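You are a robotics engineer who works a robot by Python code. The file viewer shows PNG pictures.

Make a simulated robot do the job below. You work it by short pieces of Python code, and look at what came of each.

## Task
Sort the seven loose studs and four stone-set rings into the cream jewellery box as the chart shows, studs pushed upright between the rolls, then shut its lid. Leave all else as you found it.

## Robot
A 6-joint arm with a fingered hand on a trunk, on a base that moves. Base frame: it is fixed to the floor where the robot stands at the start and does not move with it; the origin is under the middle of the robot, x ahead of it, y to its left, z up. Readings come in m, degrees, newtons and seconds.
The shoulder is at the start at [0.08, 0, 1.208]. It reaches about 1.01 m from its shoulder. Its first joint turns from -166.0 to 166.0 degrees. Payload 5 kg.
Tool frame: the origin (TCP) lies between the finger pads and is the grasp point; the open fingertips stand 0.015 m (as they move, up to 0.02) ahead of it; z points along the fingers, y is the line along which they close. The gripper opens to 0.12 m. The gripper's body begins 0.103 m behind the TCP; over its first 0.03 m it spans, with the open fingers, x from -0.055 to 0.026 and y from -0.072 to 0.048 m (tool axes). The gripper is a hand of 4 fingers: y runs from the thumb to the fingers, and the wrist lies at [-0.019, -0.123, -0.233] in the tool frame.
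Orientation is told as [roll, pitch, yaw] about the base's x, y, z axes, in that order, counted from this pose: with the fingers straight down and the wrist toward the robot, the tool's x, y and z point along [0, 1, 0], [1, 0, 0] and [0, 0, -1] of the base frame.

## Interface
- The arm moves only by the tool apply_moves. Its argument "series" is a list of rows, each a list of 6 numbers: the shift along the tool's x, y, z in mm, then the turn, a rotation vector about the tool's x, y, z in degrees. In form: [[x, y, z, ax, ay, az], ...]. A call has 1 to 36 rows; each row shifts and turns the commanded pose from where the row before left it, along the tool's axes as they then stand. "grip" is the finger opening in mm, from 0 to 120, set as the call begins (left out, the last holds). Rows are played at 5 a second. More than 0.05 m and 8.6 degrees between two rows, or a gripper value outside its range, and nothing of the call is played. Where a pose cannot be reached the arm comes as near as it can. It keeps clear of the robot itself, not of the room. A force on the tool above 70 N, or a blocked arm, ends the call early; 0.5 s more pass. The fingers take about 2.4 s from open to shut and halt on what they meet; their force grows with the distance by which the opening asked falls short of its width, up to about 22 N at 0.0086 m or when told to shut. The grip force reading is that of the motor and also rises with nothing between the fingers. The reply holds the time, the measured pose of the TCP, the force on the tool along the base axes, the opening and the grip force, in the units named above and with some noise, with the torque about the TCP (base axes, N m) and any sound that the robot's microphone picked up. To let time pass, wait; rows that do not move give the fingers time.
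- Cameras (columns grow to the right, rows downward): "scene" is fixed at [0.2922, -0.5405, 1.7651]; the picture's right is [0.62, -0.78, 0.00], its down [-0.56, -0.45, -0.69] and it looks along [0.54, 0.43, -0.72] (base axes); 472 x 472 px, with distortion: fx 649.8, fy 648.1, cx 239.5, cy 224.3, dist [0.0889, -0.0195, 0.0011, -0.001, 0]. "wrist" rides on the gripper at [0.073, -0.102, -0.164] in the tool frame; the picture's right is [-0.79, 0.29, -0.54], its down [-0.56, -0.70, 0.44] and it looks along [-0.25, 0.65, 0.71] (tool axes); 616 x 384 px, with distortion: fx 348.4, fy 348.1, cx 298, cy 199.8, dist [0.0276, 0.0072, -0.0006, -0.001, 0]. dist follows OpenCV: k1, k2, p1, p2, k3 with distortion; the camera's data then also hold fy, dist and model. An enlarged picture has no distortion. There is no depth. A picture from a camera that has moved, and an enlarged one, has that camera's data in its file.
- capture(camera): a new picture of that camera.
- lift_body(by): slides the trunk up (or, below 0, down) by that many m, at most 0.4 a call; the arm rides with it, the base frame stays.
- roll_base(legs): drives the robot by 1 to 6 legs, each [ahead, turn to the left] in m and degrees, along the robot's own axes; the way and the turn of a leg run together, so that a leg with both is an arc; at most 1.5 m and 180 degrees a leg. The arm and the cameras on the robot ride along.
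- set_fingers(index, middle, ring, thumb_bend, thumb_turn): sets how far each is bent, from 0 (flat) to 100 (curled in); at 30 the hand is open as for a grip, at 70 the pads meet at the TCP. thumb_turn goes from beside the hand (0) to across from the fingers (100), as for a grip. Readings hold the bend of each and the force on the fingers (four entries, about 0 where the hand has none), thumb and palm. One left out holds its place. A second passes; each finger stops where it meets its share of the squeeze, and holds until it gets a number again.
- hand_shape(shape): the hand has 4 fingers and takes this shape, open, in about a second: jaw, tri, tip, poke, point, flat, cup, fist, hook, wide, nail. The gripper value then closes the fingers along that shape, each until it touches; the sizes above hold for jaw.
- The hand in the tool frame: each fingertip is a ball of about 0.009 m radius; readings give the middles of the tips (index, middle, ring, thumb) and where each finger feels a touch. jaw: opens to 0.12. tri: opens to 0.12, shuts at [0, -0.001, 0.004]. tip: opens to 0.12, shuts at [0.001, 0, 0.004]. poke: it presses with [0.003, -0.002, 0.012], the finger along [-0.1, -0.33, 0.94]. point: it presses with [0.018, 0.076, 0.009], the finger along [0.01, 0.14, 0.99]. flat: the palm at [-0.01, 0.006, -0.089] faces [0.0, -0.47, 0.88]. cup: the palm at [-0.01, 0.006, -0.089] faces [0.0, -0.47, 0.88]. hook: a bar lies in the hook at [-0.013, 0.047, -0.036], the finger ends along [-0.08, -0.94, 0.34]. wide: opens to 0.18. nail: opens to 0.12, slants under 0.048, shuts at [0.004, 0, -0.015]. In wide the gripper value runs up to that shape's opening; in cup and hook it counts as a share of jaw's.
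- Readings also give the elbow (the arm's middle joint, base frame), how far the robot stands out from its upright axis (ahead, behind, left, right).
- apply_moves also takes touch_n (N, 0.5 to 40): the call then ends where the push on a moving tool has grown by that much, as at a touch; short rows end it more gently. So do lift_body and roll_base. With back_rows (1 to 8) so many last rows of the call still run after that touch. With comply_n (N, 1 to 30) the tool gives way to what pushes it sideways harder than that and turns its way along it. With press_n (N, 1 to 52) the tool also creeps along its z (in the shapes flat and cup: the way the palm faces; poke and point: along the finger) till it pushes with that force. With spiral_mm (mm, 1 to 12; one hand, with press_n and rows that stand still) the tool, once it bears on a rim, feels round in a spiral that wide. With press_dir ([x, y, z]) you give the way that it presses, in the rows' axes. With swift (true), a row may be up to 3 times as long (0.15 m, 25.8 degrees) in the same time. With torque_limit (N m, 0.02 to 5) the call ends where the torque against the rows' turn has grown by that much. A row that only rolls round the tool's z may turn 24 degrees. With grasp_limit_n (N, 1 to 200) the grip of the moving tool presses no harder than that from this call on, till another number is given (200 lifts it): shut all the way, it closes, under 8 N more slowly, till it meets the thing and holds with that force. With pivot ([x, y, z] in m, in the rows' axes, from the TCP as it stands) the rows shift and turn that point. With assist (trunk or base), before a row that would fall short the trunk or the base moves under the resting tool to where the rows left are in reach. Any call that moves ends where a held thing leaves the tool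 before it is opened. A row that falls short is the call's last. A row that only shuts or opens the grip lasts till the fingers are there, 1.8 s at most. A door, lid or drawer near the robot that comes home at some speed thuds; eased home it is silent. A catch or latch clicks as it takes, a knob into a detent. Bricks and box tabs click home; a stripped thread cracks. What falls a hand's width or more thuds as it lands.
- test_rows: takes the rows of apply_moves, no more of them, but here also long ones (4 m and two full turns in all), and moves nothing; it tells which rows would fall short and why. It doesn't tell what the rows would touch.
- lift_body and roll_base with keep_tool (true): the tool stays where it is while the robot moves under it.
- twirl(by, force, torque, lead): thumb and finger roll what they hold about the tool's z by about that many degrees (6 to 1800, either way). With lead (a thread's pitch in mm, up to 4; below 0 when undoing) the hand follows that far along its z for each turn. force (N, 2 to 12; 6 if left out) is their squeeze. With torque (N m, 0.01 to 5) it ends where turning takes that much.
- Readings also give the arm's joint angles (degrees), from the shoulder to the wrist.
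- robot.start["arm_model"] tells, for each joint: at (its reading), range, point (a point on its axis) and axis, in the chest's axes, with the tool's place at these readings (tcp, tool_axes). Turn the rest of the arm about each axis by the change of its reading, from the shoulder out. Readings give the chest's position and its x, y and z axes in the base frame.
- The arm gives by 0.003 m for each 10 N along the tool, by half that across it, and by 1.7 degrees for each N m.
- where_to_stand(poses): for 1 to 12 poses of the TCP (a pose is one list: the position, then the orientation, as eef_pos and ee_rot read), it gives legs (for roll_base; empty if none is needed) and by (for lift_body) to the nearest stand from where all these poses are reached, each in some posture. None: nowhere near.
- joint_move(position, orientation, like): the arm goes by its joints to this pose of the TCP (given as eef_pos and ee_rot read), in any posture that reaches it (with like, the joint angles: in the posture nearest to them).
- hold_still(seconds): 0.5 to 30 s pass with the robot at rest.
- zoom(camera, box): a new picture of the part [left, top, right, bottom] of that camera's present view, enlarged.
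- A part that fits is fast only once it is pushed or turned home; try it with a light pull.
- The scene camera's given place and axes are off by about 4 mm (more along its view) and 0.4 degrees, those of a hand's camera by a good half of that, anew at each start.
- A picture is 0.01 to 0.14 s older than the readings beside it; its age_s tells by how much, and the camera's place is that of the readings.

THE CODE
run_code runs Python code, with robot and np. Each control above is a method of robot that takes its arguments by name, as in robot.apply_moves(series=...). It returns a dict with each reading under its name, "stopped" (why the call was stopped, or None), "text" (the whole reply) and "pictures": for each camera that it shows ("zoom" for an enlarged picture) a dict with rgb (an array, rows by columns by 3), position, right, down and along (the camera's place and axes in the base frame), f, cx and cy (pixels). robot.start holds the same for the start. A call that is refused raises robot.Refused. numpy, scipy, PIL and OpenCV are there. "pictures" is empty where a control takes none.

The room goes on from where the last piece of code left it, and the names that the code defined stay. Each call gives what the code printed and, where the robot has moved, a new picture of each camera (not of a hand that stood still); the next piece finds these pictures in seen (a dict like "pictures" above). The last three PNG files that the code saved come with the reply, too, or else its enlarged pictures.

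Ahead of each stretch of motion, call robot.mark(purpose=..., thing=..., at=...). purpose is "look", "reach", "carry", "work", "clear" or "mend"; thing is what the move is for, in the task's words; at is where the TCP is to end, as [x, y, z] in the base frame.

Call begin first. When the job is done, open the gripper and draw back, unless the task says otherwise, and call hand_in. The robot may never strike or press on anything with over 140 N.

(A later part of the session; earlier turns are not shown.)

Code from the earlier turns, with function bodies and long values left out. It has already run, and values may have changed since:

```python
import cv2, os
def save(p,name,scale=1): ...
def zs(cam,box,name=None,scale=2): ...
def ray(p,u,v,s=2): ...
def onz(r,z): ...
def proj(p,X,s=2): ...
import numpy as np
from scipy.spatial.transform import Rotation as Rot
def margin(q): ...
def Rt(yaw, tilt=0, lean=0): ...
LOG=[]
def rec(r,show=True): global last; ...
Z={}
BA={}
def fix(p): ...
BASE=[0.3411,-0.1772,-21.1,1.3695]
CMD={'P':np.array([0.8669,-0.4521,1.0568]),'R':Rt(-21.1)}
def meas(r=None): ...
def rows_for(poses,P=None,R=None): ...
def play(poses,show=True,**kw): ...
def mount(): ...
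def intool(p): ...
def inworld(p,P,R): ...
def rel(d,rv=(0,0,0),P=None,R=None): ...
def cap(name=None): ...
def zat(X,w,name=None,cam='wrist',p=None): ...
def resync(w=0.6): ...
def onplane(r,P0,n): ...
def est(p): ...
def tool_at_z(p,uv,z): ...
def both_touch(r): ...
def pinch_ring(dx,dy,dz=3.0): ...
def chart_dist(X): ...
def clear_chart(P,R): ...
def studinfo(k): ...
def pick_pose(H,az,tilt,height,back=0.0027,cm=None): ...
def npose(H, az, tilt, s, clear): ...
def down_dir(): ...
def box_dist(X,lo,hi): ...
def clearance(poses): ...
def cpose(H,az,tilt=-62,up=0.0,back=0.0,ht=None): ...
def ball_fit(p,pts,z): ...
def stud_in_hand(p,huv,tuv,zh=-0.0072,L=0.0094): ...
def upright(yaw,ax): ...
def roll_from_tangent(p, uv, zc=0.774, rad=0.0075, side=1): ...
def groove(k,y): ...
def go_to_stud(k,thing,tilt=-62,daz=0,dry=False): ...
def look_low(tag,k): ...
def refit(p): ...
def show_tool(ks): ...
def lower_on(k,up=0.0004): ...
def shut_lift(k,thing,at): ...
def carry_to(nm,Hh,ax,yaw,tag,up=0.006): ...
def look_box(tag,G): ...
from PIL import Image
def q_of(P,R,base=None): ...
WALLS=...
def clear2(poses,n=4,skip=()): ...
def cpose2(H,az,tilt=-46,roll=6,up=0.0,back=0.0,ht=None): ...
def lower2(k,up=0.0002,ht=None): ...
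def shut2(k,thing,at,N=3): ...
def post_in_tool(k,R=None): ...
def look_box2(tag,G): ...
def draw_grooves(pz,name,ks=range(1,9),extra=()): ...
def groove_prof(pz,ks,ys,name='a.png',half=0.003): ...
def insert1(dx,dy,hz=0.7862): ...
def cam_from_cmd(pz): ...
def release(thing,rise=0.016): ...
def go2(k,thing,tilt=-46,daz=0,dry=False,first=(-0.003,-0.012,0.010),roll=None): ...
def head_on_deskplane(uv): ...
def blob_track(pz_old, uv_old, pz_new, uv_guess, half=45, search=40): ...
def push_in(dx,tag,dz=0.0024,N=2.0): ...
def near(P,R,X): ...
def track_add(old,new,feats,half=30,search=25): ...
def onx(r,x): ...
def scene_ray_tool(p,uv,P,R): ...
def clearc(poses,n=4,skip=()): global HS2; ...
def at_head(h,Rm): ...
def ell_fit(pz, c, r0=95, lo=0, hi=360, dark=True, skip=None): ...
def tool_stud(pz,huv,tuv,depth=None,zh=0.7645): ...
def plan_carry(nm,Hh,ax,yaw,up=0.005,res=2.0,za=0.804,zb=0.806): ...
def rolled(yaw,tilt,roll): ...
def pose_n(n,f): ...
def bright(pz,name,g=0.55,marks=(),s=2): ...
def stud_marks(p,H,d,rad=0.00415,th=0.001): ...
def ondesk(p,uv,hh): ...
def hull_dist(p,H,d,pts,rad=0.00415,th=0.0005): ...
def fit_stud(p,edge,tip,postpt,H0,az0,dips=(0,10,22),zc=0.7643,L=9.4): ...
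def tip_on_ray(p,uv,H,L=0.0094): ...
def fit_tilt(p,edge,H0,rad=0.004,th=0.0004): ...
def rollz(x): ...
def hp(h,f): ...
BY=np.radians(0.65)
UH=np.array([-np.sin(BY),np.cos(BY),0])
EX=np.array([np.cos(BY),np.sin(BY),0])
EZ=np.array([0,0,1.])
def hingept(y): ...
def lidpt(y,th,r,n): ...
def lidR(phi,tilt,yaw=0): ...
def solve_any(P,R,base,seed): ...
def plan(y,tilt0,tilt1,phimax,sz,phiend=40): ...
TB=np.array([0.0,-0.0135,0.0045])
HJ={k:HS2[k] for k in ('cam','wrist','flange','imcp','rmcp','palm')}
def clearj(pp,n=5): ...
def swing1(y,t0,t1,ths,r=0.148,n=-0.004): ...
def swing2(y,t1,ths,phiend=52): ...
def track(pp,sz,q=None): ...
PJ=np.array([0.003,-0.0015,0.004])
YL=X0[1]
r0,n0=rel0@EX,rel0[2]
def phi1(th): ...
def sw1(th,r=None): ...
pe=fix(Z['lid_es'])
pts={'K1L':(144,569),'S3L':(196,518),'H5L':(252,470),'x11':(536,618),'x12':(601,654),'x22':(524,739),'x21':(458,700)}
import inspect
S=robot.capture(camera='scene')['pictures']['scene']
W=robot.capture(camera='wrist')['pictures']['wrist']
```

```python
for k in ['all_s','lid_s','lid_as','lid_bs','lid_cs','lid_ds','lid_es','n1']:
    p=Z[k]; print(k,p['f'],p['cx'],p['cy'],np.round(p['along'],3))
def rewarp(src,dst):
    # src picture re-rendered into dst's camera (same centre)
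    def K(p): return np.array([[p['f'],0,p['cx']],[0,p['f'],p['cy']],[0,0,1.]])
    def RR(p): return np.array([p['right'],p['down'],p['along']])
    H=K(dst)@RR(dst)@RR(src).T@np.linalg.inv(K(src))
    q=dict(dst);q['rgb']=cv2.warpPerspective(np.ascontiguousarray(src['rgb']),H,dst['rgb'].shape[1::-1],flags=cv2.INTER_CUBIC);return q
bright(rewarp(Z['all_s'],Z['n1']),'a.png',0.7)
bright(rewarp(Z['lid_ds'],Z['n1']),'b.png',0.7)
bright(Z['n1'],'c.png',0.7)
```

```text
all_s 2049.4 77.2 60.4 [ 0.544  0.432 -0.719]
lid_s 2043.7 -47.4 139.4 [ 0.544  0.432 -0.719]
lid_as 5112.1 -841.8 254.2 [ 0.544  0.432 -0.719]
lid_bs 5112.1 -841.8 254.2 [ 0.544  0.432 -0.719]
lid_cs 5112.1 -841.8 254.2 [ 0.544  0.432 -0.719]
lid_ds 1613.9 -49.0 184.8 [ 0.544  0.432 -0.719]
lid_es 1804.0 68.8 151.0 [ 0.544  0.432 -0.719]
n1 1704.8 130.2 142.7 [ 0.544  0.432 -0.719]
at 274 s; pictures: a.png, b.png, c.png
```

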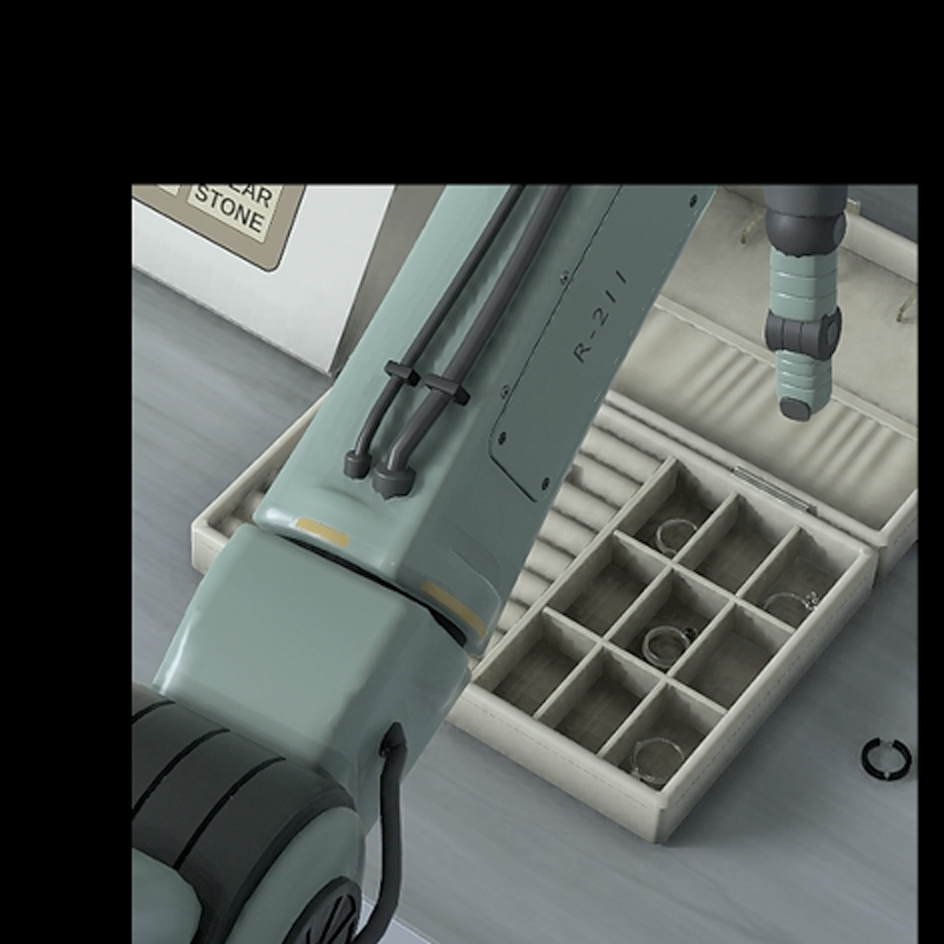

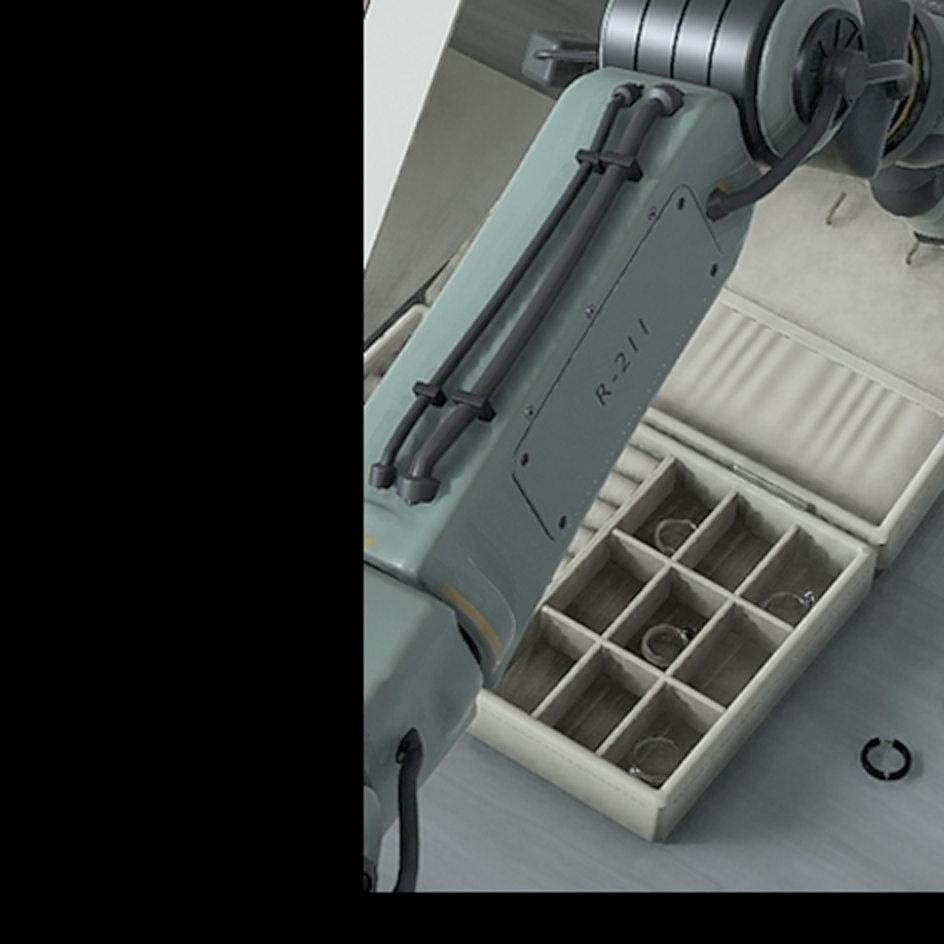

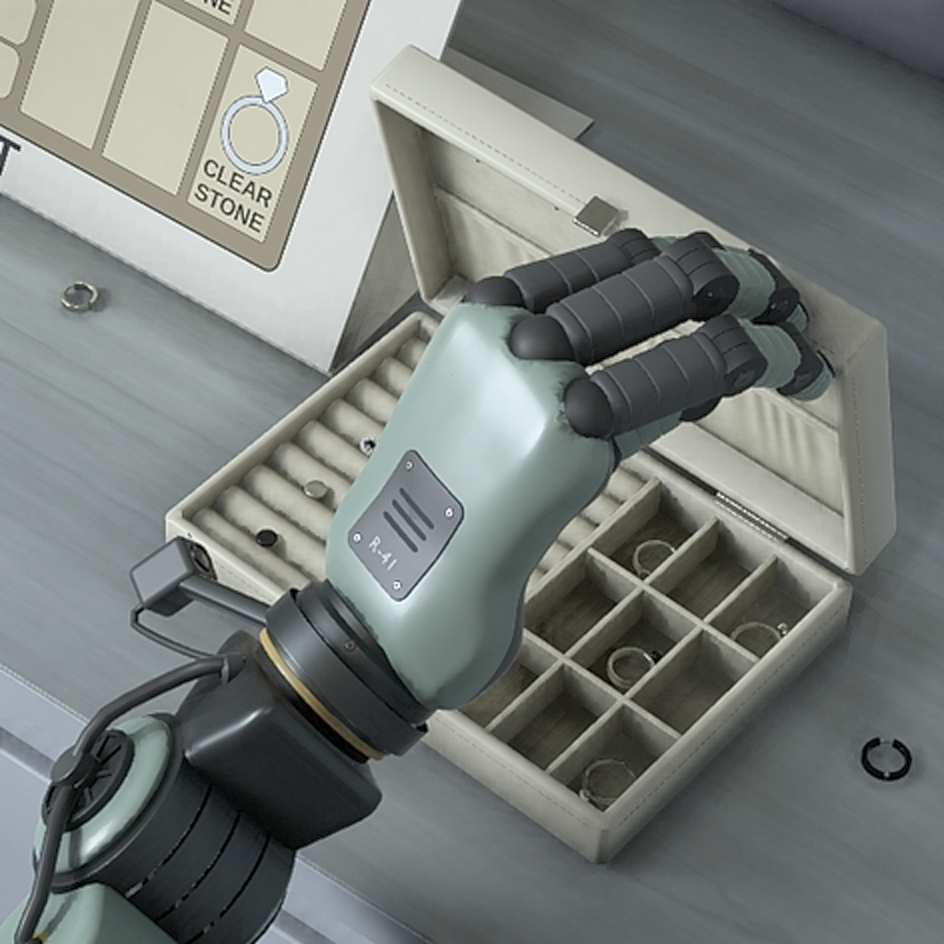

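```python
from scipy.optimize import least_squares
pn=fix(Z['n1'])
cor=[((671,563),(642,588),0.7836),((734,598),(703,625),0.7836),((603,641),(563,659),0.7836),((667,677),(623,699),0.7836),((657,842),(600,863),0.7602),((871,549),(851,585),0.785),((193,522),(167,518),0.785),((419,305),(418,311),0.786),((734,468),(716,490),0.786),((810,508),(787,538),0.786)]
A=np.array([onz(ray(pn,*a),z) for a,b,z in cor]);B=np.array([onz(ray(pn,*b),z) for a,b,z in cor])
print(np.round(np.c_[A,(B-A)[:,:2]*1e3],4))
C0=np.array([1.02,-0.105,0.7602])
def mv(x,X): return (X-C0)@Rot.from_rotvec(np.radians([x[3],x[4],x[2]])).as_matrix().T+C0+np.array([x[0],x[1],x[5]])*1e-3
f2=least_squares(lambda x:np.concatenate([proj(pn,X)-np.array(c[1]) for X,c in zip(mv(np.r_[x,0,0,0],A),cor)]),np.zeros(3))
print(f2.x,np.round(f2.fun,1))
f3=least_squares(lambda x:np.concatenate([proj(pn,X)-np.array(c[1]) for X,c in zip(mv(x,A),cor)]),np.zeros(6))
print(f3.x,np.round(f3.fun,1))
```

```text
[[  1.0427  -0.1522   0.7836 -16.8134   1.817 ]
 [  1.0431  -0.1798   0.7836 -17.9125   2.0478]
 [  0.9961  -0.1531   0.7836 -15.9856   6.7716]
 [  0.9967  -0.1807   0.7836 -18.2468   6.9617]
 [  0.9489  -0.2104   0.7602 -20.0688  10.9103]
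 [  1.0939  -0.2079   0.785  -19.6886  -3.2117]
 [  0.9466   0.0003   0.785   -4.5462   8.9711]
 [  1.091    0.0004   0.786   -2.951   -1.6691]
 [  1.0955  -0.146    0.786  -13.7079  -0.6558]
 [  1.0963  -0.1796   0.786  -18.0985  -1.0678]]
[-11.9043   4.1877  -4.6159] [-0.  -2.6 -1.3 -0.5  1.6  0.2  2.   0.3  1.4  1.1 -5.2 -1.1  0.7 -3.1 -0.6  1.2 -0.   4.1  1.4  0.9]
[-14.2622   2.5131  -4.9663  -0.626   -0.5719   3.308 ] [-0.  -2.8 -1.3 -0.9  0.6  0.6  1.   0.7  0.2  2.3 -3.9 -2.3 -0.5 -1.3  0.4  1.   1.   3.   2.5 -0.3]
at 274 s; pictures: none, as the robot has not moved
```

```python
hinge_old=hingept if 'hinge_old' not in globals() else hinge_old
EX0=np.array([np.cos(0.011345),np.sin(0.011345),0]);UH0=np.array([-np.sin(0.011345),np.cos(0.011345),0])
BM=np.r_[f2.x,0,0,0]
def setbox(x):
    global BM,EX,UH,RB
    BM=np.array(x,float);RB=Rot.from_rotvec([0,0,np.radians(BM[2])]).as_matrix();EX=RB@EX0;UH=RB@UH0
def hingept(y): return mv(BM,hinge_old(y))
def tobox(X): return RB.T@(np.array(X)-C0-np.array([BM[0],BM[1],0])*1e-3)+C0
def tolid(X):
    Xb=tobox(X);h=hinge_old(Xb[1]);d=Xb-h;a=d@EX0;return Xb[1],np.degrees(np.arctan2(d[2],a))%360,np.hypot(a,d[2])
setbox(BM)
lc=[((372,93),(0.001,0.150,0)),((412,45),(0.001,0.150,-0.024)),((885,322),(-0.2115,0.150,-0.024)),((897,533),(-0.2115,0.002,-0.024)),((857,572),(-0.2115,0.002,-0.001)),((423,302),(0.001,0.002,0))]
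fl=least_squares(lambda x:np.concatenate([proj(pn,lidpt(c[0],x[0],c[1],c[2]))-np.array(u) for u,c in lc]),[105.])
print(fl.x,np.round(fl.fun,1))
P,R=meas()
print('pinch',tolid(P+R@PJ),'cmd',tolid(CMD['P']+CMD['R']@PJ))
for nm,t in zip(['index','middle','ring','thumb'],last['fingertips']): print(nm,t)
def wire(p,th,name,g=0.7):
    im=cv2.resize(np.ascontiguousarray(p['rgb']),None,fx=2,fy=2,interpolation=cv2.INTER_CUBIC);im=np.clip(255*(im/255.)**g,0,255).astype(np.uint8)
    pf=fix(p)
    def seg(a,b,c):
        pts=[a+(b-a)*s for s in np.linspace(0,1,25)]
        pts=[proj(pf,X) for X in pts if (X-pf['position'])@pf['along']>0.03 and ((X-pf['position'])@pf['along'])/np.linalg.norm(X-pf['position'])>0.6]
        for u,v in zip(pts,pts[1:]): cv2.line(im,tuple(int(round(k)) for k in u),tuple(int(round(k)) for k in v),c,1)
    for n,c in ((0,(255,0,0)),(-0.025,(255,160,0))):
        cs=[lidpt(y,th,r,n) for y,r in ((0.002,0.002),(0.002,0.151),(-0.2125,0.151),(-0.2125,0.002))]
        for i in range(4): seg(cs[i],cs[(i+1)%4],c)
    for t_,z,c in ((180,0.0007,(0,255,0)),(180,-0.0251,(0,160,255))):
        cs=[lidpt(y,180,r,0)+[0,0,z] for y,r in ((0.002,0.002),(0.002,0.151),(-0.2125,0.151),(-0.2125,0.002))]
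        for i in range(4): seg(cs[i],cs[(i+1)%4],c)
    Image.fromarray(im).save(name)
wire(Z['n1'],fl.x[0],'a.png');wire(W,fl.x[0],'b.png')
```

```text
[105.1412] [-4.3 -4.9 -2.6 -0.9  3.9  2.8  0.   1.4  3.6  6.8 -1.1  2.8]
pinch (np.float64(-0.1690042642091953), np.float64(105.06343912126094), np.float64(0.14487474172592685)) cmd (np.float64(-0.16828765740242302), np.float64(105.34884963357071), np.float64(0.1413129822523452))
index [0.0078, 0.0112, 0.0058]
middle [-0.0142, 0.0105, 0.0035]
ring [-0.0362, 0.0041, 0.0]
thumb [-0.0005, -0.0118, 0.0033]
at 274 s; pictures: a.png, b.png
```

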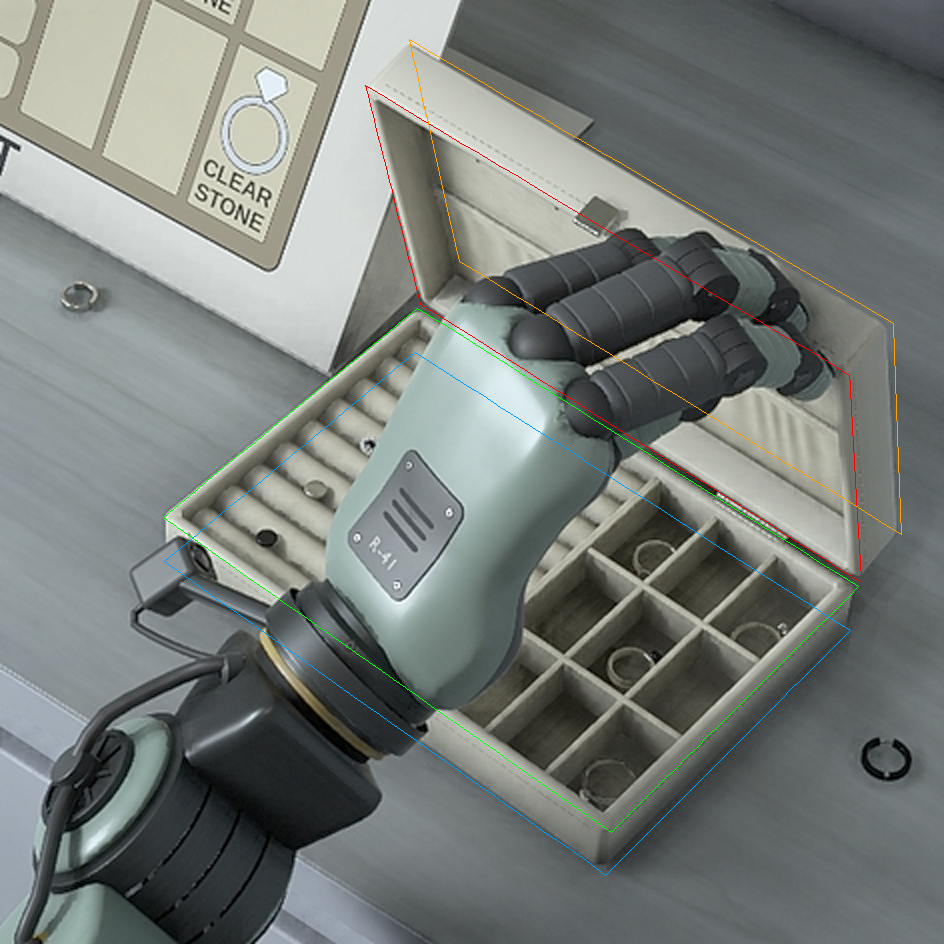

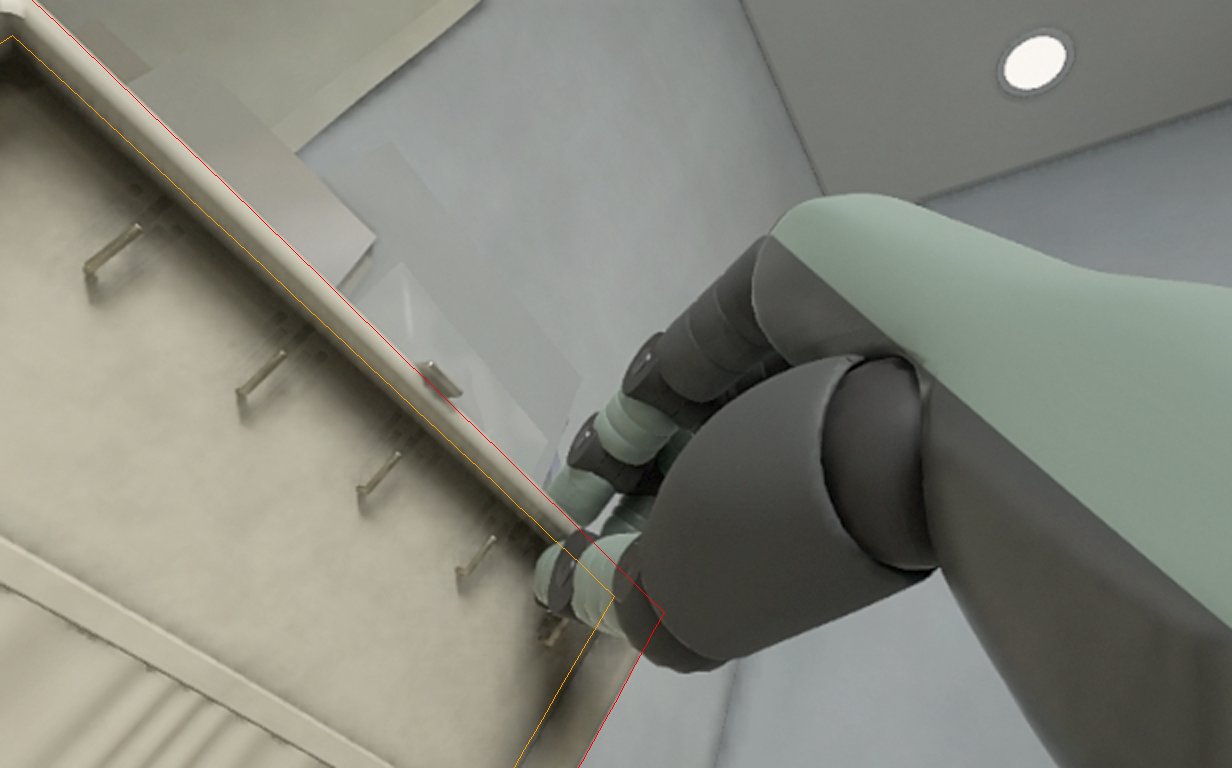

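```python
def inlid(X,th):
    Xb=tobox(X);d=Xb-hinge_old(Xb[1]);t=np.radians(th);a=d@EX0
    return np.round(np.array([Xb[1],a*np.cos(t)+d[2]*np.sin(t),-a*np.sin(t)+d[2]*np.cos(t)])*1e3,1)
P,R=meas()
for nm,t in zip(['index','middle','ring','thumb'],last['fingertips']): print(nm,inlid(P+R@np.array(t),105.1))
print(P,CMD['P'],np.degrees(Rot.from_matrix(R@CMD['R'].T).as_rotvec()))
print({k:last[k] for k in last if k not in ('pictures','text')})
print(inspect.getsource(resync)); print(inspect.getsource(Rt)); print(HJ)
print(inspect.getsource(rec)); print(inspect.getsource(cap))
for l in LOG[-6:]: print(l['clock'] if 'clock' in l else l.keys(), l.get('ft_force'), l.get('eef_pos'), l.get('finger forces'))
```

```text
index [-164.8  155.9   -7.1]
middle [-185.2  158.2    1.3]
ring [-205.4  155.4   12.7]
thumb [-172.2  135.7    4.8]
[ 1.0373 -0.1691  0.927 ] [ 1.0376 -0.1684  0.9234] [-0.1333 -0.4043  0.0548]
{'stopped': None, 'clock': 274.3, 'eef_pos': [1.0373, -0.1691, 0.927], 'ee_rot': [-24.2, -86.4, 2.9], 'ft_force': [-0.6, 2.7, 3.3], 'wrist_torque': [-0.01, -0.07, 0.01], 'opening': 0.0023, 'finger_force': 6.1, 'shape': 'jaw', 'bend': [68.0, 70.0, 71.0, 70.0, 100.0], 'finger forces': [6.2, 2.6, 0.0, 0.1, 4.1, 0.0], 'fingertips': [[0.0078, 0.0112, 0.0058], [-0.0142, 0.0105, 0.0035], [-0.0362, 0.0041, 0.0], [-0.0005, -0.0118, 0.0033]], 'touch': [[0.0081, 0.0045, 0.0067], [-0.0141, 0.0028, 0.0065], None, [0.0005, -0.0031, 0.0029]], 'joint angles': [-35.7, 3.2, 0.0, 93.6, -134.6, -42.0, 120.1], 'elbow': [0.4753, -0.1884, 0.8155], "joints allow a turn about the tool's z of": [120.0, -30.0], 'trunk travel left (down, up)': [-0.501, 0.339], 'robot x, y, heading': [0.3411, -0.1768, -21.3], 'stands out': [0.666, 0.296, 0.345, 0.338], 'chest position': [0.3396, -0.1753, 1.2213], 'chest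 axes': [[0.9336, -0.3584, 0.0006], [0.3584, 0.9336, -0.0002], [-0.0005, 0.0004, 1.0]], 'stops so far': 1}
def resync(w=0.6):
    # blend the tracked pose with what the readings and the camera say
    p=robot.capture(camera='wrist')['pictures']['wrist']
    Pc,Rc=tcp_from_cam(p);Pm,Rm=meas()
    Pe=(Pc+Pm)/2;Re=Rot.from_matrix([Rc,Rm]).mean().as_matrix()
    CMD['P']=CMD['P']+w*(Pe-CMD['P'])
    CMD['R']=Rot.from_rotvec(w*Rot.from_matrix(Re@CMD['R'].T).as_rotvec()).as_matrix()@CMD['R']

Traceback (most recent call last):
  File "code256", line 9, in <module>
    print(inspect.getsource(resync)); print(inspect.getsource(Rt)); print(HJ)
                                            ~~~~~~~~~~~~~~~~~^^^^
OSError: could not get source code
at 274 s; pictures: none, as the robot has not moved
```

```python
print(HJ)
for l in LOG[-8:]: print(l.get('clock'), l.get('ft_force'), l.get('wrist_torque'), l.get('eef_pos'),l.get('ee_rot'), l.get('finger forces'))
BODY={'wrist':([-0.019,-0.123,-0.233],0.045),'cuff1':([-0.018,-0.095,-0.205],0.042),'cuff2':([-0.017,-0.066,-0.178],0.04),'heel':([-0.015,-0.04,-0.15],0.04),'cam':([0.073,-0.102,-0.164],0.025),'thenar':([0.0,-0.04,-0.10],0.028)}
def clear2(pp,parts,n=6,skip=()):
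    res={}
    for P,R in pp:
        for k,(c,rad) in parts.items():
            X=P+R@np.array(c);Xb=tobox(X)
            for o,(lo,hi) in WALLS.items():
                if o in skip: continue
                if o=='back': hi=[1.096,0.002,0.788]
                res[k+'/'+o]=min(res.get(k+'/'+o,9),box_dist(X if o=='desk' else Xb,lo,hi)-rad)
            res[k+'/chart']=min(res.get(k+'/chart',9),chart_dist(X)-rad)
    return [(k,round(float(v)*1e3)) for k,v in sorted(res.items(),key=lambda kv:kv[1])[:n]]
P,R=meas()
print('now',clear2([(P,R)],BODY), P+R@np.array(BODY['wrist'][0]))
def about_hinge(P,R,dth,dphi=None,piv=PJ):
    dphi=dth if dphi is None else dphi
    h=hingept(-0.169);Q=Rot.from_rotvec(-UH*np.radians(dth)).as_matrix();R2=Rot.from_rotvec(-UH*np.radians(dphi)).as_matrix()@R
    X=h+Q@(P+R@piv-h);return X-R2@piv,R2
for dth,dphi in ((6,6),(8,8),(10,10),(10,7),(12,8),(14,10)):
    pr=about_hinge(P,R,dth,dphi)
    print(dth,dphi,clear2([pr],BODY,4),np.round(pr[0]+pr[1]@np.array(BODY['wrist'][0]),3),np.round(track([pr],BASE[3],np.array(last['joint angles']))[0],1))
```

```text
{'cam': ((0.078, -0.11, -0.173), 0.028), 'wrist': ((-0.019, -0.123, -0.233), 0.055), 'flange': ((-0.015, -0.07, -0.17), 0.045), 'imcp': ((0.008, 0.025, -0.09), 0.018), 'rmcp': ((-0.04, 0.025, -0.09), 0.018), 'palm': ((-0.015, -0.02, -0.125), 0.042), 'tmcp': ((0.002, -0.042, -0.056), 0.014), 'tip': ((0.001, -0.027, -0.017), 0.011)}
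253.8 [-0.7, 0.4, 0.5] [-0.02, 0.04, 0.04] [1.1684, -0.1664, 0.8444] [-12.2, -1.7, 0.3] [0.0, 0.0, 0.0, 0.1, 0.1, 0.0]
254.7 [0.4, -0.2, -0.5] [-0.02, 0.04, 0.0] [1.1685, -0.1665, 0.8439] [-12.2, -1.9, 0.4] [0.0, 0.1, 0.1, 0.0, 0.0, 0.0]
257.4 [0.4, 0.5, -0.4] [-0.01, -0.02, 0.01] [1.1686, -0.1663, 0.8443] [-12.2, -1.9, 0.4] [0.0, 0.0, 0.0, 0.1, 0.1, 0.0]
264.0 [-0.3, -0.1, -0.3] [-0.02, -0.04, 0.01] [1.2453, -0.167, 0.8067] [-10.1, -2.0, 0.8] [0.0, 0.0, 0.1, 0.0, 0.1, 0.0]
265.9 [-0.6, -0.2, -0.1] [-0.01, -0.02, -0.02] [1.2451, -0.1697, 0.7858] [-10.2, -2.2, 0.8] [0.0, 0.1, 0.0, 0.0, 0.3, 0.0]
268.0 [-0.1, -0.4, -0.2] [-0.03, 0.05, 0.09] [1.2448, -0.1698, 0.7856] [-10.3, -2.2, 0.9] [2.5, 1.2, 2.5, 0.0, 6.5, 0.0]
269.5 [-1.1, 0.2, -0.2] [-0.04, 0.01, 0.05] [1.24, -0.1688, 0.8227] [-12.4, -14.8, 0.4] [3.0, 1.7, 1.6, 0.1, 6.1, 0.1]
274.3 [-0.6, 2.7, 3.3] [-0.01, -0.07, 0.01] [1.0373, -0.1691, 0.927] [-24.2, -86.4, 2.9] [6.2, 2.6, 0.0, 0.1, 4.1, 0.0]
now [('cam/front', 31), ('cam/rolls', 39), ('wrist/desk', 40), ('cam/desk', 48), ('cuff1/desk', 49), ('cam/left', 50)] [ 0.806  -0.1025  0.8181]
6 6 [('cam/front', 20), ('wrist/desk', 25), ('cuff1/desk', 28), ('cam/rolls', 28)] [ 0.804 -0.102  0.789] [ -36.     3.1    0.    88.7 -143.3  -50.1  129.7]
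8 8 [('cam/front', 17), ('cuff1/desk', 21), ('cam/desk', 22), ('wrist/desk', 22)] [ 0.804 -0.102  0.779] [ -36.     3.3    0.    86.9 -145.6  -53.   132.3]
10 10 [('cuff1/desk', 15), ('cam/front', 15), ('cam/desk', 15), ('wrist/desk', 19)] [ 0.805 -0.102  0.769] [ -36.     3.5    0.    85.  -147.6  -56.   134.8]
10 7 [('cam/desk', 22), ('cam/front', 23), ('cuff1/desk', 26), ('wrist/desk', 29)] [ 0.797 -0.102  0.781] [ -36.3    2.3    0.    88.4 -144.4  -52.   131. ]
12 8 [('cam/desk', 17), ('cam/front', 24), ('cuff1/desk', 24), ('wrist/desk', 29)] [ 0.795 -0.102  0.775] [ -36.4    2.1    0.    87.6 -145.5  -53.7  132.3]
14 10 [('cam/desk', 10), ('cuff1/desk', 19), ('cam/front', 22), ('wrist/desk', 28)] [ 0.796 -0.102  0.765] [ -36.4    2.4    0.    85.6 -147.6  -56.7  134.7]
at 274 s; pictures: none, as the robot has not moved
```

```python
P,R=meas();CMD['P'],CMD['R']=P,R
pp=[]
for s in (0.14,0.36,0.6,0.83,1.0):
    p_,r_=about_hinge(P,R,9.3*s,8*s);pp.append((p_+UH*0.0009*min(1,2*s),r_))
print(clear2(pp,BODY,4),np.round(rows_for(pp),1))
robot.mark(purpose='work',thing='lid of the jewellery box',at=[float(v) for v in pp[-1][0]])
r=play(pp)
Z['n2']=zs('scene',[190,170,370,350]);W2=robot.capture(camera='wrist')['pictures']['wrist']
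P,R=meas();print(tolid(P+R@PJ),r['touch'],r['fingertips'],r['wrist_torque'])
wire(Z['n2'],114.4,'a.png');wire(W2,114.4,'b.png')
```

```text
[('cam/front', 19), ('cam/desk', 20), ('cuff1/desk', 22), ('wrist/desk', 24)] [[-0.7 -1.2 -3.1 -1.1 -0.   0.3]
 [-1.1 -1.9 -4.8 -1.7 -0.   0.5]
 [-1.3 -2.1 -5.2 -1.8 -0.   0.6]
 [-1.5 -2.  -4.9 -1.8 -0.   0.5]
 [-1.1 -1.5 -3.6 -1.3 -0.   0.4]]
t 275.8 rows 5 stop None pos [1.0138, -0.1667, 0.9184] err mm [-1.3 -0.  -0. ] deg [0.13 0.03 0.03] F [-2.2, -0.5, 4.2] open 0.0021 ff [5.9, 2.6, 0.1, 0.0, 3.8, 0.1] chest z 1.2227
  tips [0.007, 0.0129, 0.0048] [0.0005, -0.0101, 0.0022] {'touch': [[0.0089, 0.0061, 0.0076], [-0.0129, 0.0041, 0.0069], None, [0.0002, -0.0023, 0.0039]], "joints allow a turn about the tool's z of": [90.0, -20.0], 'stops so far': 1}
(np.float64(-0.16849545026677915), np.float64(114.83013820292824), np.float64(0.14539728323240267)) [[0.0089, 0.0061, 0.0076], [-0.0129, 0.0041, 0.0069], None, [0.0002, -0.0023, 0.0039]] [[0.007, 0.0129, 0.0048], [-0.0137, 0.0112, 0.0054], [-0.0362, 0.0041, 0.0], [0.0005, -0.0101, 0.0022]] [-0.01, -0.05, -0.01]
at 276 s; pictures: scene, wrist, a.png, b.png
```

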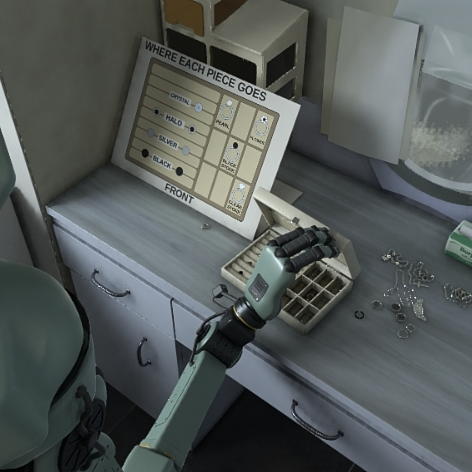

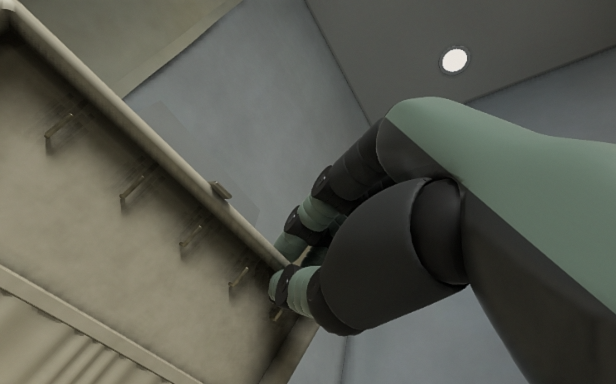

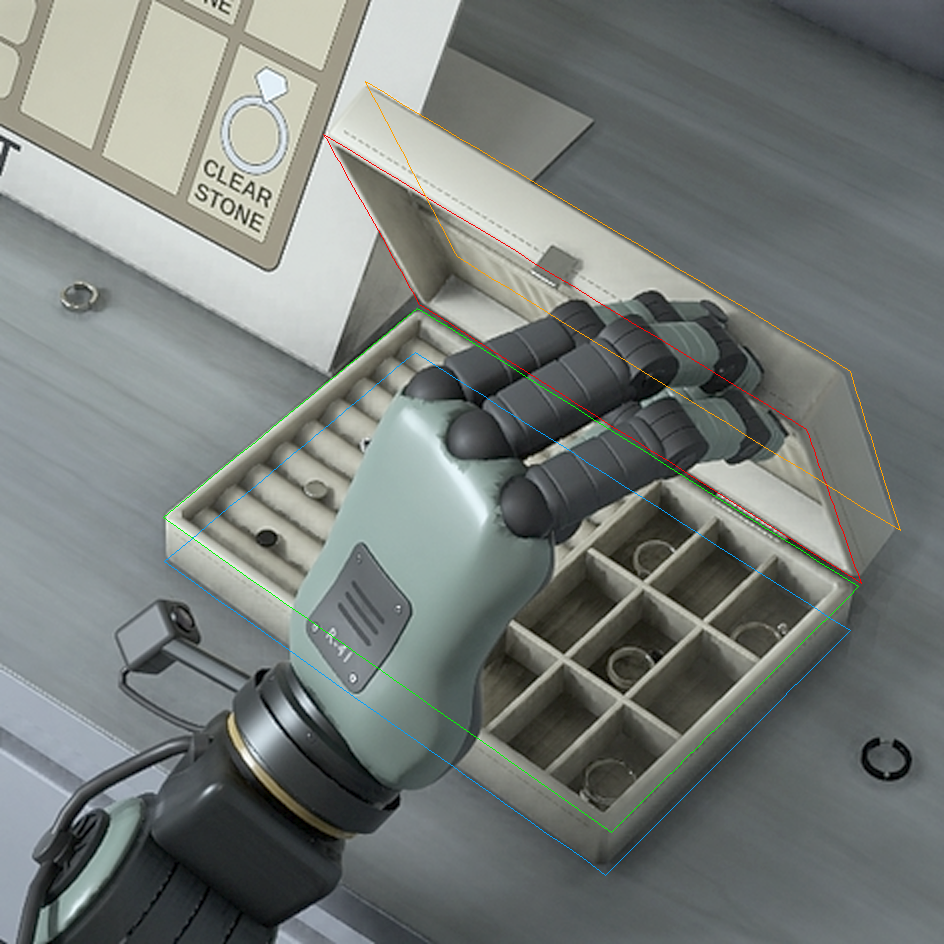

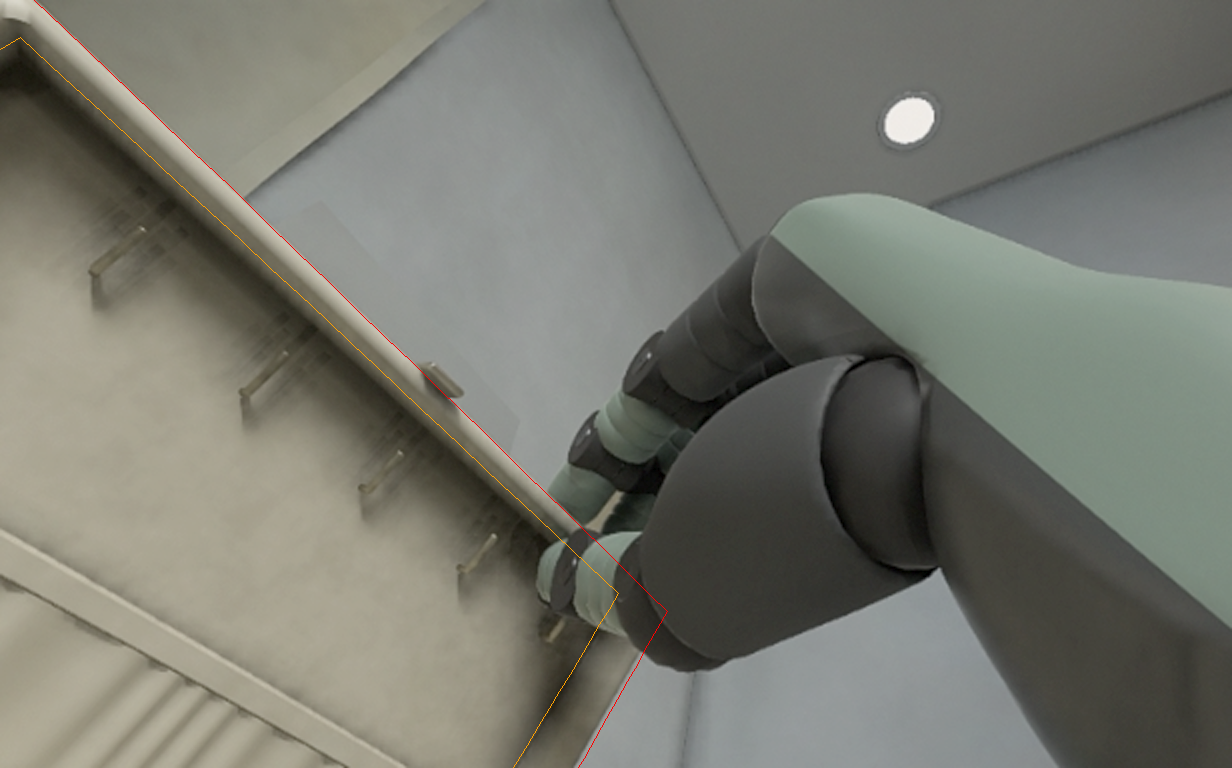

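```python
robot.mark(purpose='work',thing='lid of the jewellery box',at=[float(v) for v in meas()[0]])
r=robot.set_fingers(index=38,middle=38,ring=38)
rec(r,False)
print({k:r[k] for k in ('clock','eef_pos','ee_rot','ft_force','bend','finger forces','fingertips','touch','opening')}, r.get('sound'))
Z['n3']=zs('scene',[190,170,370,350]);W3=robot.capture(camera='wrist')['pictures']['wrist']
wire(Z['n3'],114.4,'a.png');wire(W3,114.4,'b.png')
```

```text
Traceback (most recent call last):
  File "code259", line 5, in <module>
    print({k:r[k] for k in ('clock','eef_pos','ee_rot','ft_force','bend','finger forces','fingertips','touch','opening')}, r.get('sound'))
             ~^^^
KeyError: 'touch'
at 277 s; pictures: scene, wrist
```

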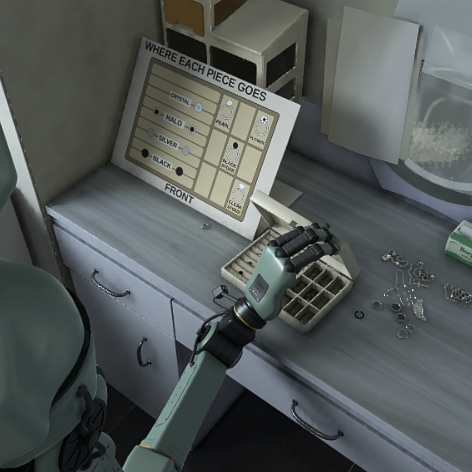

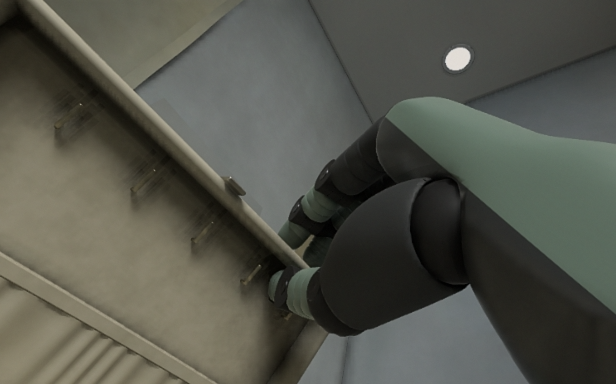

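```python
print(r['text'])
Z['n3']=zs('scene',[190,170,370,350]);W3=robot.capture(camera='wrist')['pictures']['wrist']
wire(Z['n3'],117.5,'a.png');wire(W3,117.5,'b.png')
Z['n3w']=zs('wrist',[200,200,380,340]);bright(Z['n3w'],'c.png',0.55)
```

```text
clock: 277.0
eef_pos: [1.014, -0.1658, 0.916]
ee_rot: [167.3, -86.2, 171.6]
ft_force: [-0.3, 0.2, -0.2]
mean force: [-0.38, -0.32, 1.0]
wrist_torque: [-0.01, -0.02, 0.0]
opening: 0.021
finger_force: 0.1
shape: fingers
bend: [57.0, 63.0, 68.0, 69.0, 100.0]
finger forces: [0.0, 0.1, 0.0, 0.0, 0.0, 0.0]
fingertips: [[0.0069, 0.0242, 0.0073], [-0.014, 0.0195, 0.0055], [-0.036, 0.0121, 0.0007], [0.0001, -0.0117, 0.0031]]
joint angles: [-36.2, 2.9, 0.0, 87.0, -145.1, -53.0, 132.0]
elbow: [0.4728, -0.1899, 0.8153]
trunk travel left (down, up): [-0.501, 0.339]
robot x, y, heading: [0.3411, -0.1768, -21.3]
stands out: [0.645, 0.296, 0.345, 0.338]
chest position: [0.3407, -0.1784, 1.2208]
chest axes: [[0.9335, -0.3587, 0.0], [0.3587, 0.9335, -0.0001], [0.0001, 0.0, 1.0]]
stops so far: 1
at 277 s; pictures: a.png, b.png, c.png
```

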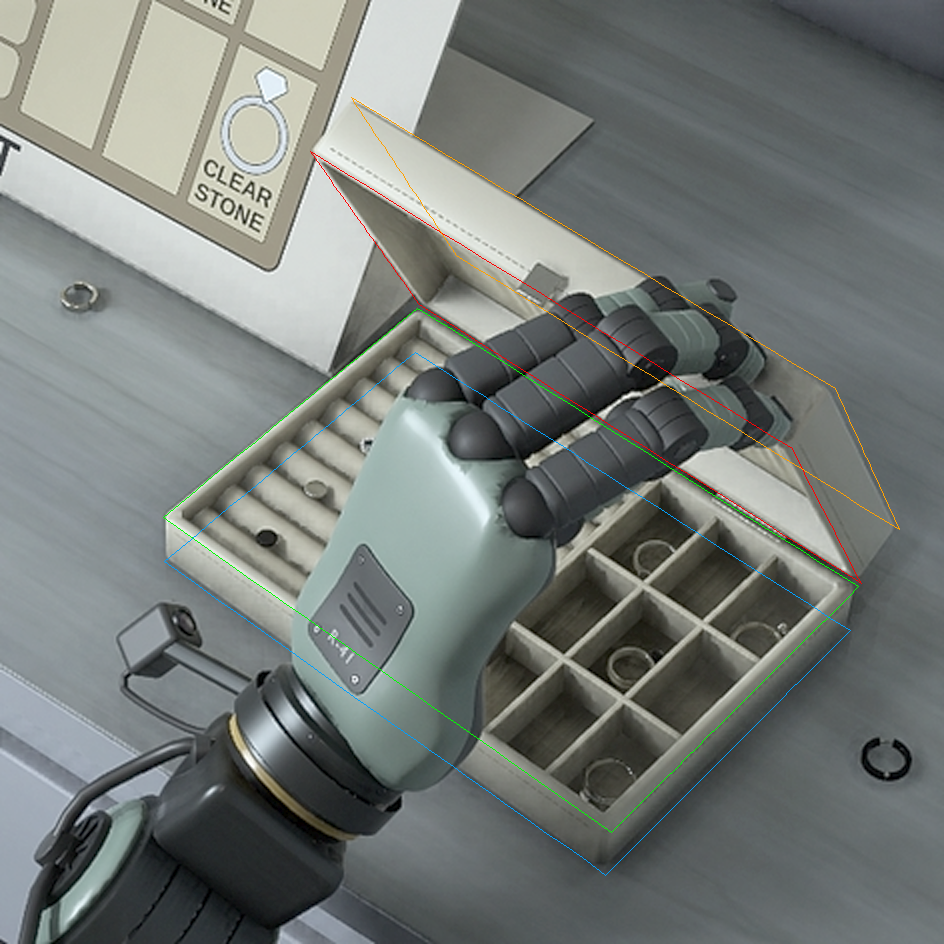

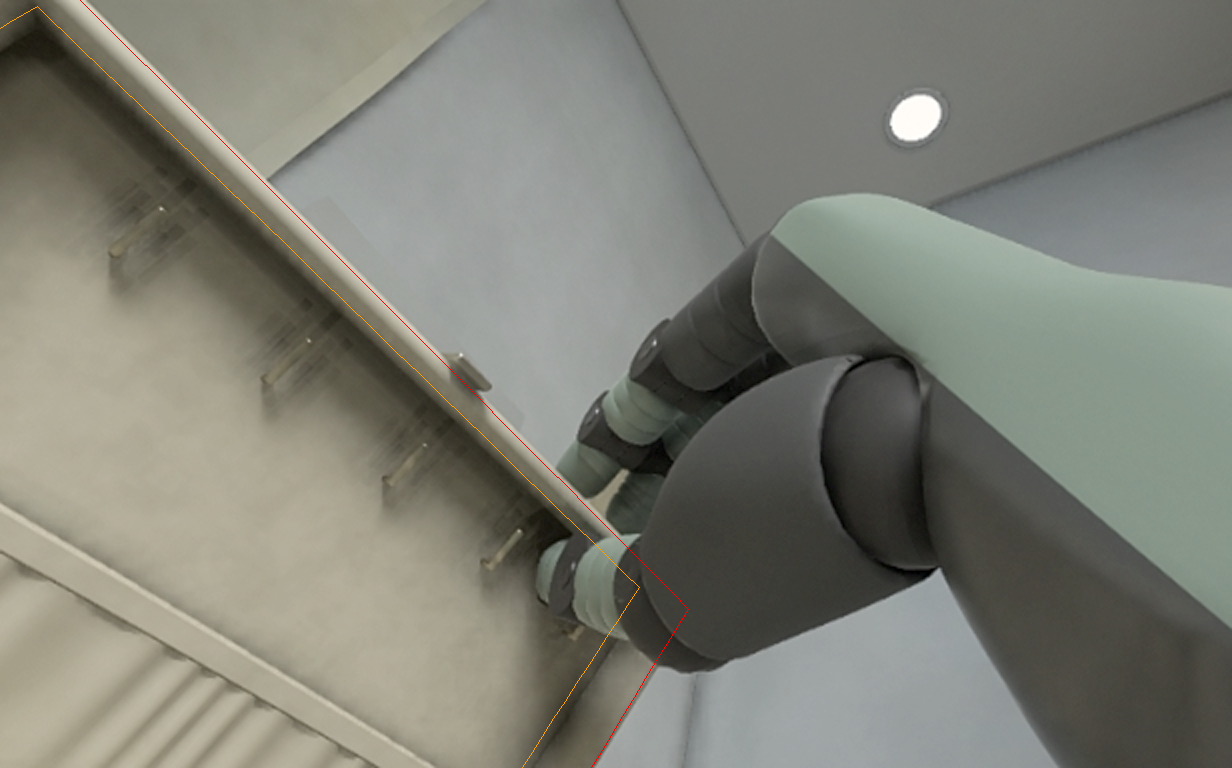

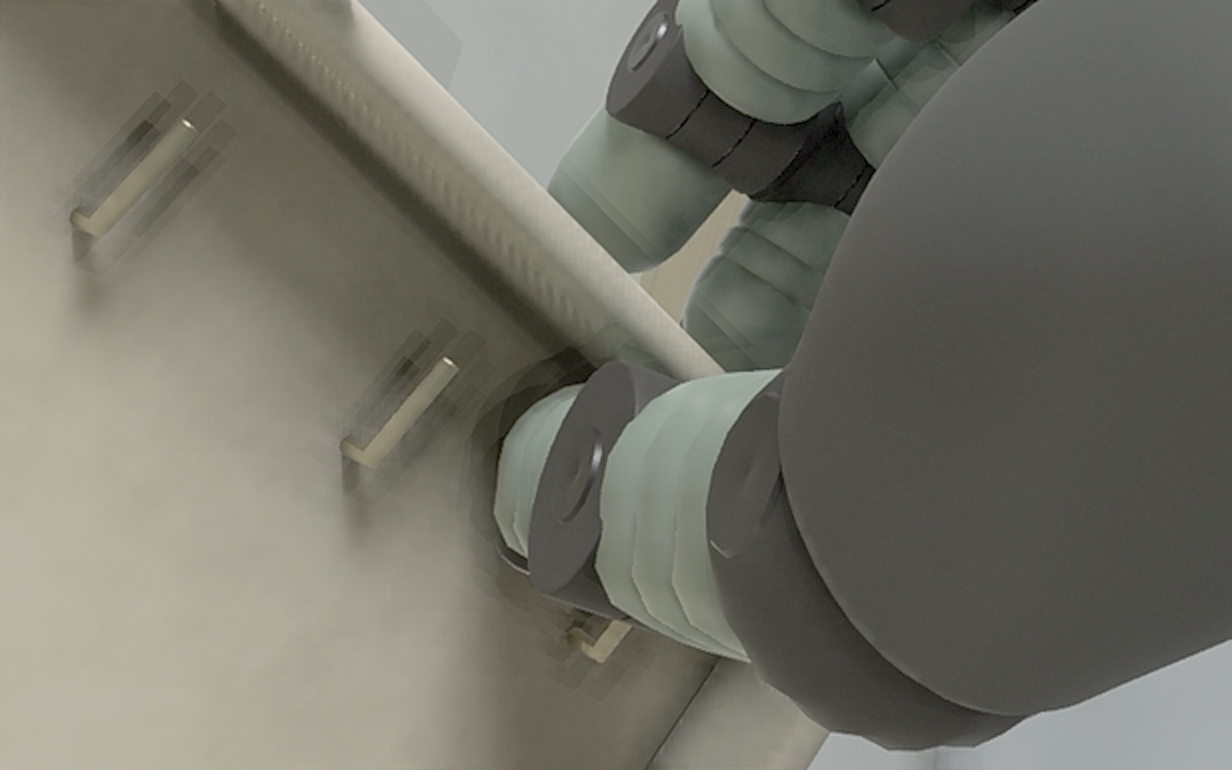

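```python
P,R=meas()
TB=np.array([0,-0.0115,0.003])
for nm,t in zip(['index','middle','ring','thumb'],last['fingertips']): print(nm,inlid(P+R@np.array(t),117.7))
print('ball polar',tolid(P+R@TB))
Rcur=R.copy()
def Rphi(phi): return Rot.from_rotvec(-UH*np.radians(phi-94)).as_matrix()@Rcur
print('axes in box frame at 94',np.round(RB.T@Rcur,3))
THUMB={'ball':(TB,0.0098),'nail':(TB+[0,-0.001,0.0105],0.0012),'ip':((0.001,-0.024,-0.019),0.0112),'tmcp':((0.002,-0.042,-0.056),0.014)}
ALL=dict(BODY);ALL.update(THUMB);ALL['camH']=HJ['cam'];ALL['palm']=HJ['palm'];ALL['flange']=HJ['flange']
th0=tolid(P+R@TB)[1]
def lower(ths,phie,r=0.134,y=-0.1675,pw=1.0):
    out=[]
    for th in ths:
        s=(th-th0)/(172-th0);Rr=Rphi(94+(phie-94)*(1-(1-min(s,1))**pw));out.append((lidpt(y,th,r,0)-Rr@TB,Rr))
    return out
ths=np.linspace(th0,172,20)
for phie in (55,62,68,72):
  for pw in (1,1.5,2):
    pp=lower(ths,phie,pw=pw);Q=track(pp,BASE[3],np.array(last['joint angles']))
    print(phie,pw,clear2(pp,ALL,6),None if Q is None else (np.round(Q[-1]),round(min(margin(q) for q in Q))))
```

```text
index [-164.6  164.7  -20.6]
middle [-184.2  163.7  -11.5]
ring [-204.   161.5    1.5]
thumb [-170.1  134.4   -0.6]
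ball polar (np.float64(-0.17020290603826455), np.float64(117.47988293494325), np.float64(0.13460650139528002))
axes in box frame at 94 [[ 0.283 -0.066  0.957]
 [ 0.959  0.004 -0.284]
 [ 0.015  0.998  0.065]]
55 1 [('camH/desk', 7), ('ip/front', 8), ('ball/cells', 11), ('ball/front', 12), ('nail/cells', 13), ('ip/cells', 13)] (array([-43., -10.,   0., 112., -80., -40.,  65.]), 19)
55 1.5 [('camH/desk', 7), ('ip/front', 8), ('ball/cells', 11), ('ball/front', 12), ('nail/cells', 13), ('ip/cells', 13)] (array([-43., -10.,   0., 112., -80., -40.,  65.]), 19)
55 2 [('camH/desk', 7), ('ip/front', 8), ('ball/cells', 11), ('ball/front', 12), ('nail/cells', 13), ('ip/cells', 13)] (array([-43., -10.,   0., 112., -80., -40.,  65.]), 19)
62 1 [('ip/front', 5), ('camH/desk', 7), ('ip/cells', 10), ('ball/cells', 11), ('ball/front', 12), ('nail/cells', 14)] (array([-43., -11.,   0., 108., -97., -39.,  83.]), 19)
62 1.5 [('ip/front', 5), ('camH/desk', 7), ('ip/cells', 10), ('ball/cells', 11), ('ball/front', 12), ('nail/cells', 14)] (array([-43., -11.,   0., 108., -97., -39.,  83.]), 19)
62 2 [('ip/front', 5), ('camH/desk', 7), ('ip/cells', 10), ('ball/cells', 11), ('ball/front', 12), ('nail/cells', 14)] (array([-43., -11.,   0., 108., -97., -39.,  83.]), 19)
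68 1 [('ip/front', 3), ('camH/desk', 7), ('ip/cells', 8), ('ball/cells', 11), ('ball/front', 12), ('nail/cells', 14)] (array([ -43.,  -11.,    0.,  103., -111.,  -42.,   98.]), 19)
68 1.5 [('ip/front', 3), ('camH/desk', 7), ('ip/cells', 8), ('ball/cells', 11), ('ball/front', 12), ('nail/cells', 14)] (array([ -43.,  -11.,    0.,  103., -111.,  -42.,   98.]), 19)
68 2 [('ip/front', 3), ('camH/desk', 7), ('ip/cells', 8), ('ball/cells', 11), ('ball/front', 12), ('nail/cells', 14)] (array([ -43.,  -11.,    0.,  103., -111.,  -42.,   98.]), 19)
72 1 [('ip/front', 1), ('camH/desk', 6), ('ip/cells', 7), ('ball/cells', 11), ('ball/front', 12), ('cam/desk', 15)] (array([ -43.,  -10.,    0.,  100., -120.,  -44.,  107.]), 19)
72 1.5 [('ip/front', 1), ('ip/cells', 7), ('camH/desk', 7), ('ball/cells', 11), ('ball/front', 12), ('nail/cells', 15)] (array([ -43.,  -10.,    0.,  100., -120.,  -44.,  107.]), 19)
72 2 [('ip/front', 1), ('ip/cells', 7), ('camH/desk', 7), ('ball/cells', 11), ('ball/front', 12), ('nail/cells', 15)] (array([ -43.,  -10.,    0.,  100., -120.,  -44.,  107.]), 19)
at 277 s; pictures: none, as the robot has not moved
```

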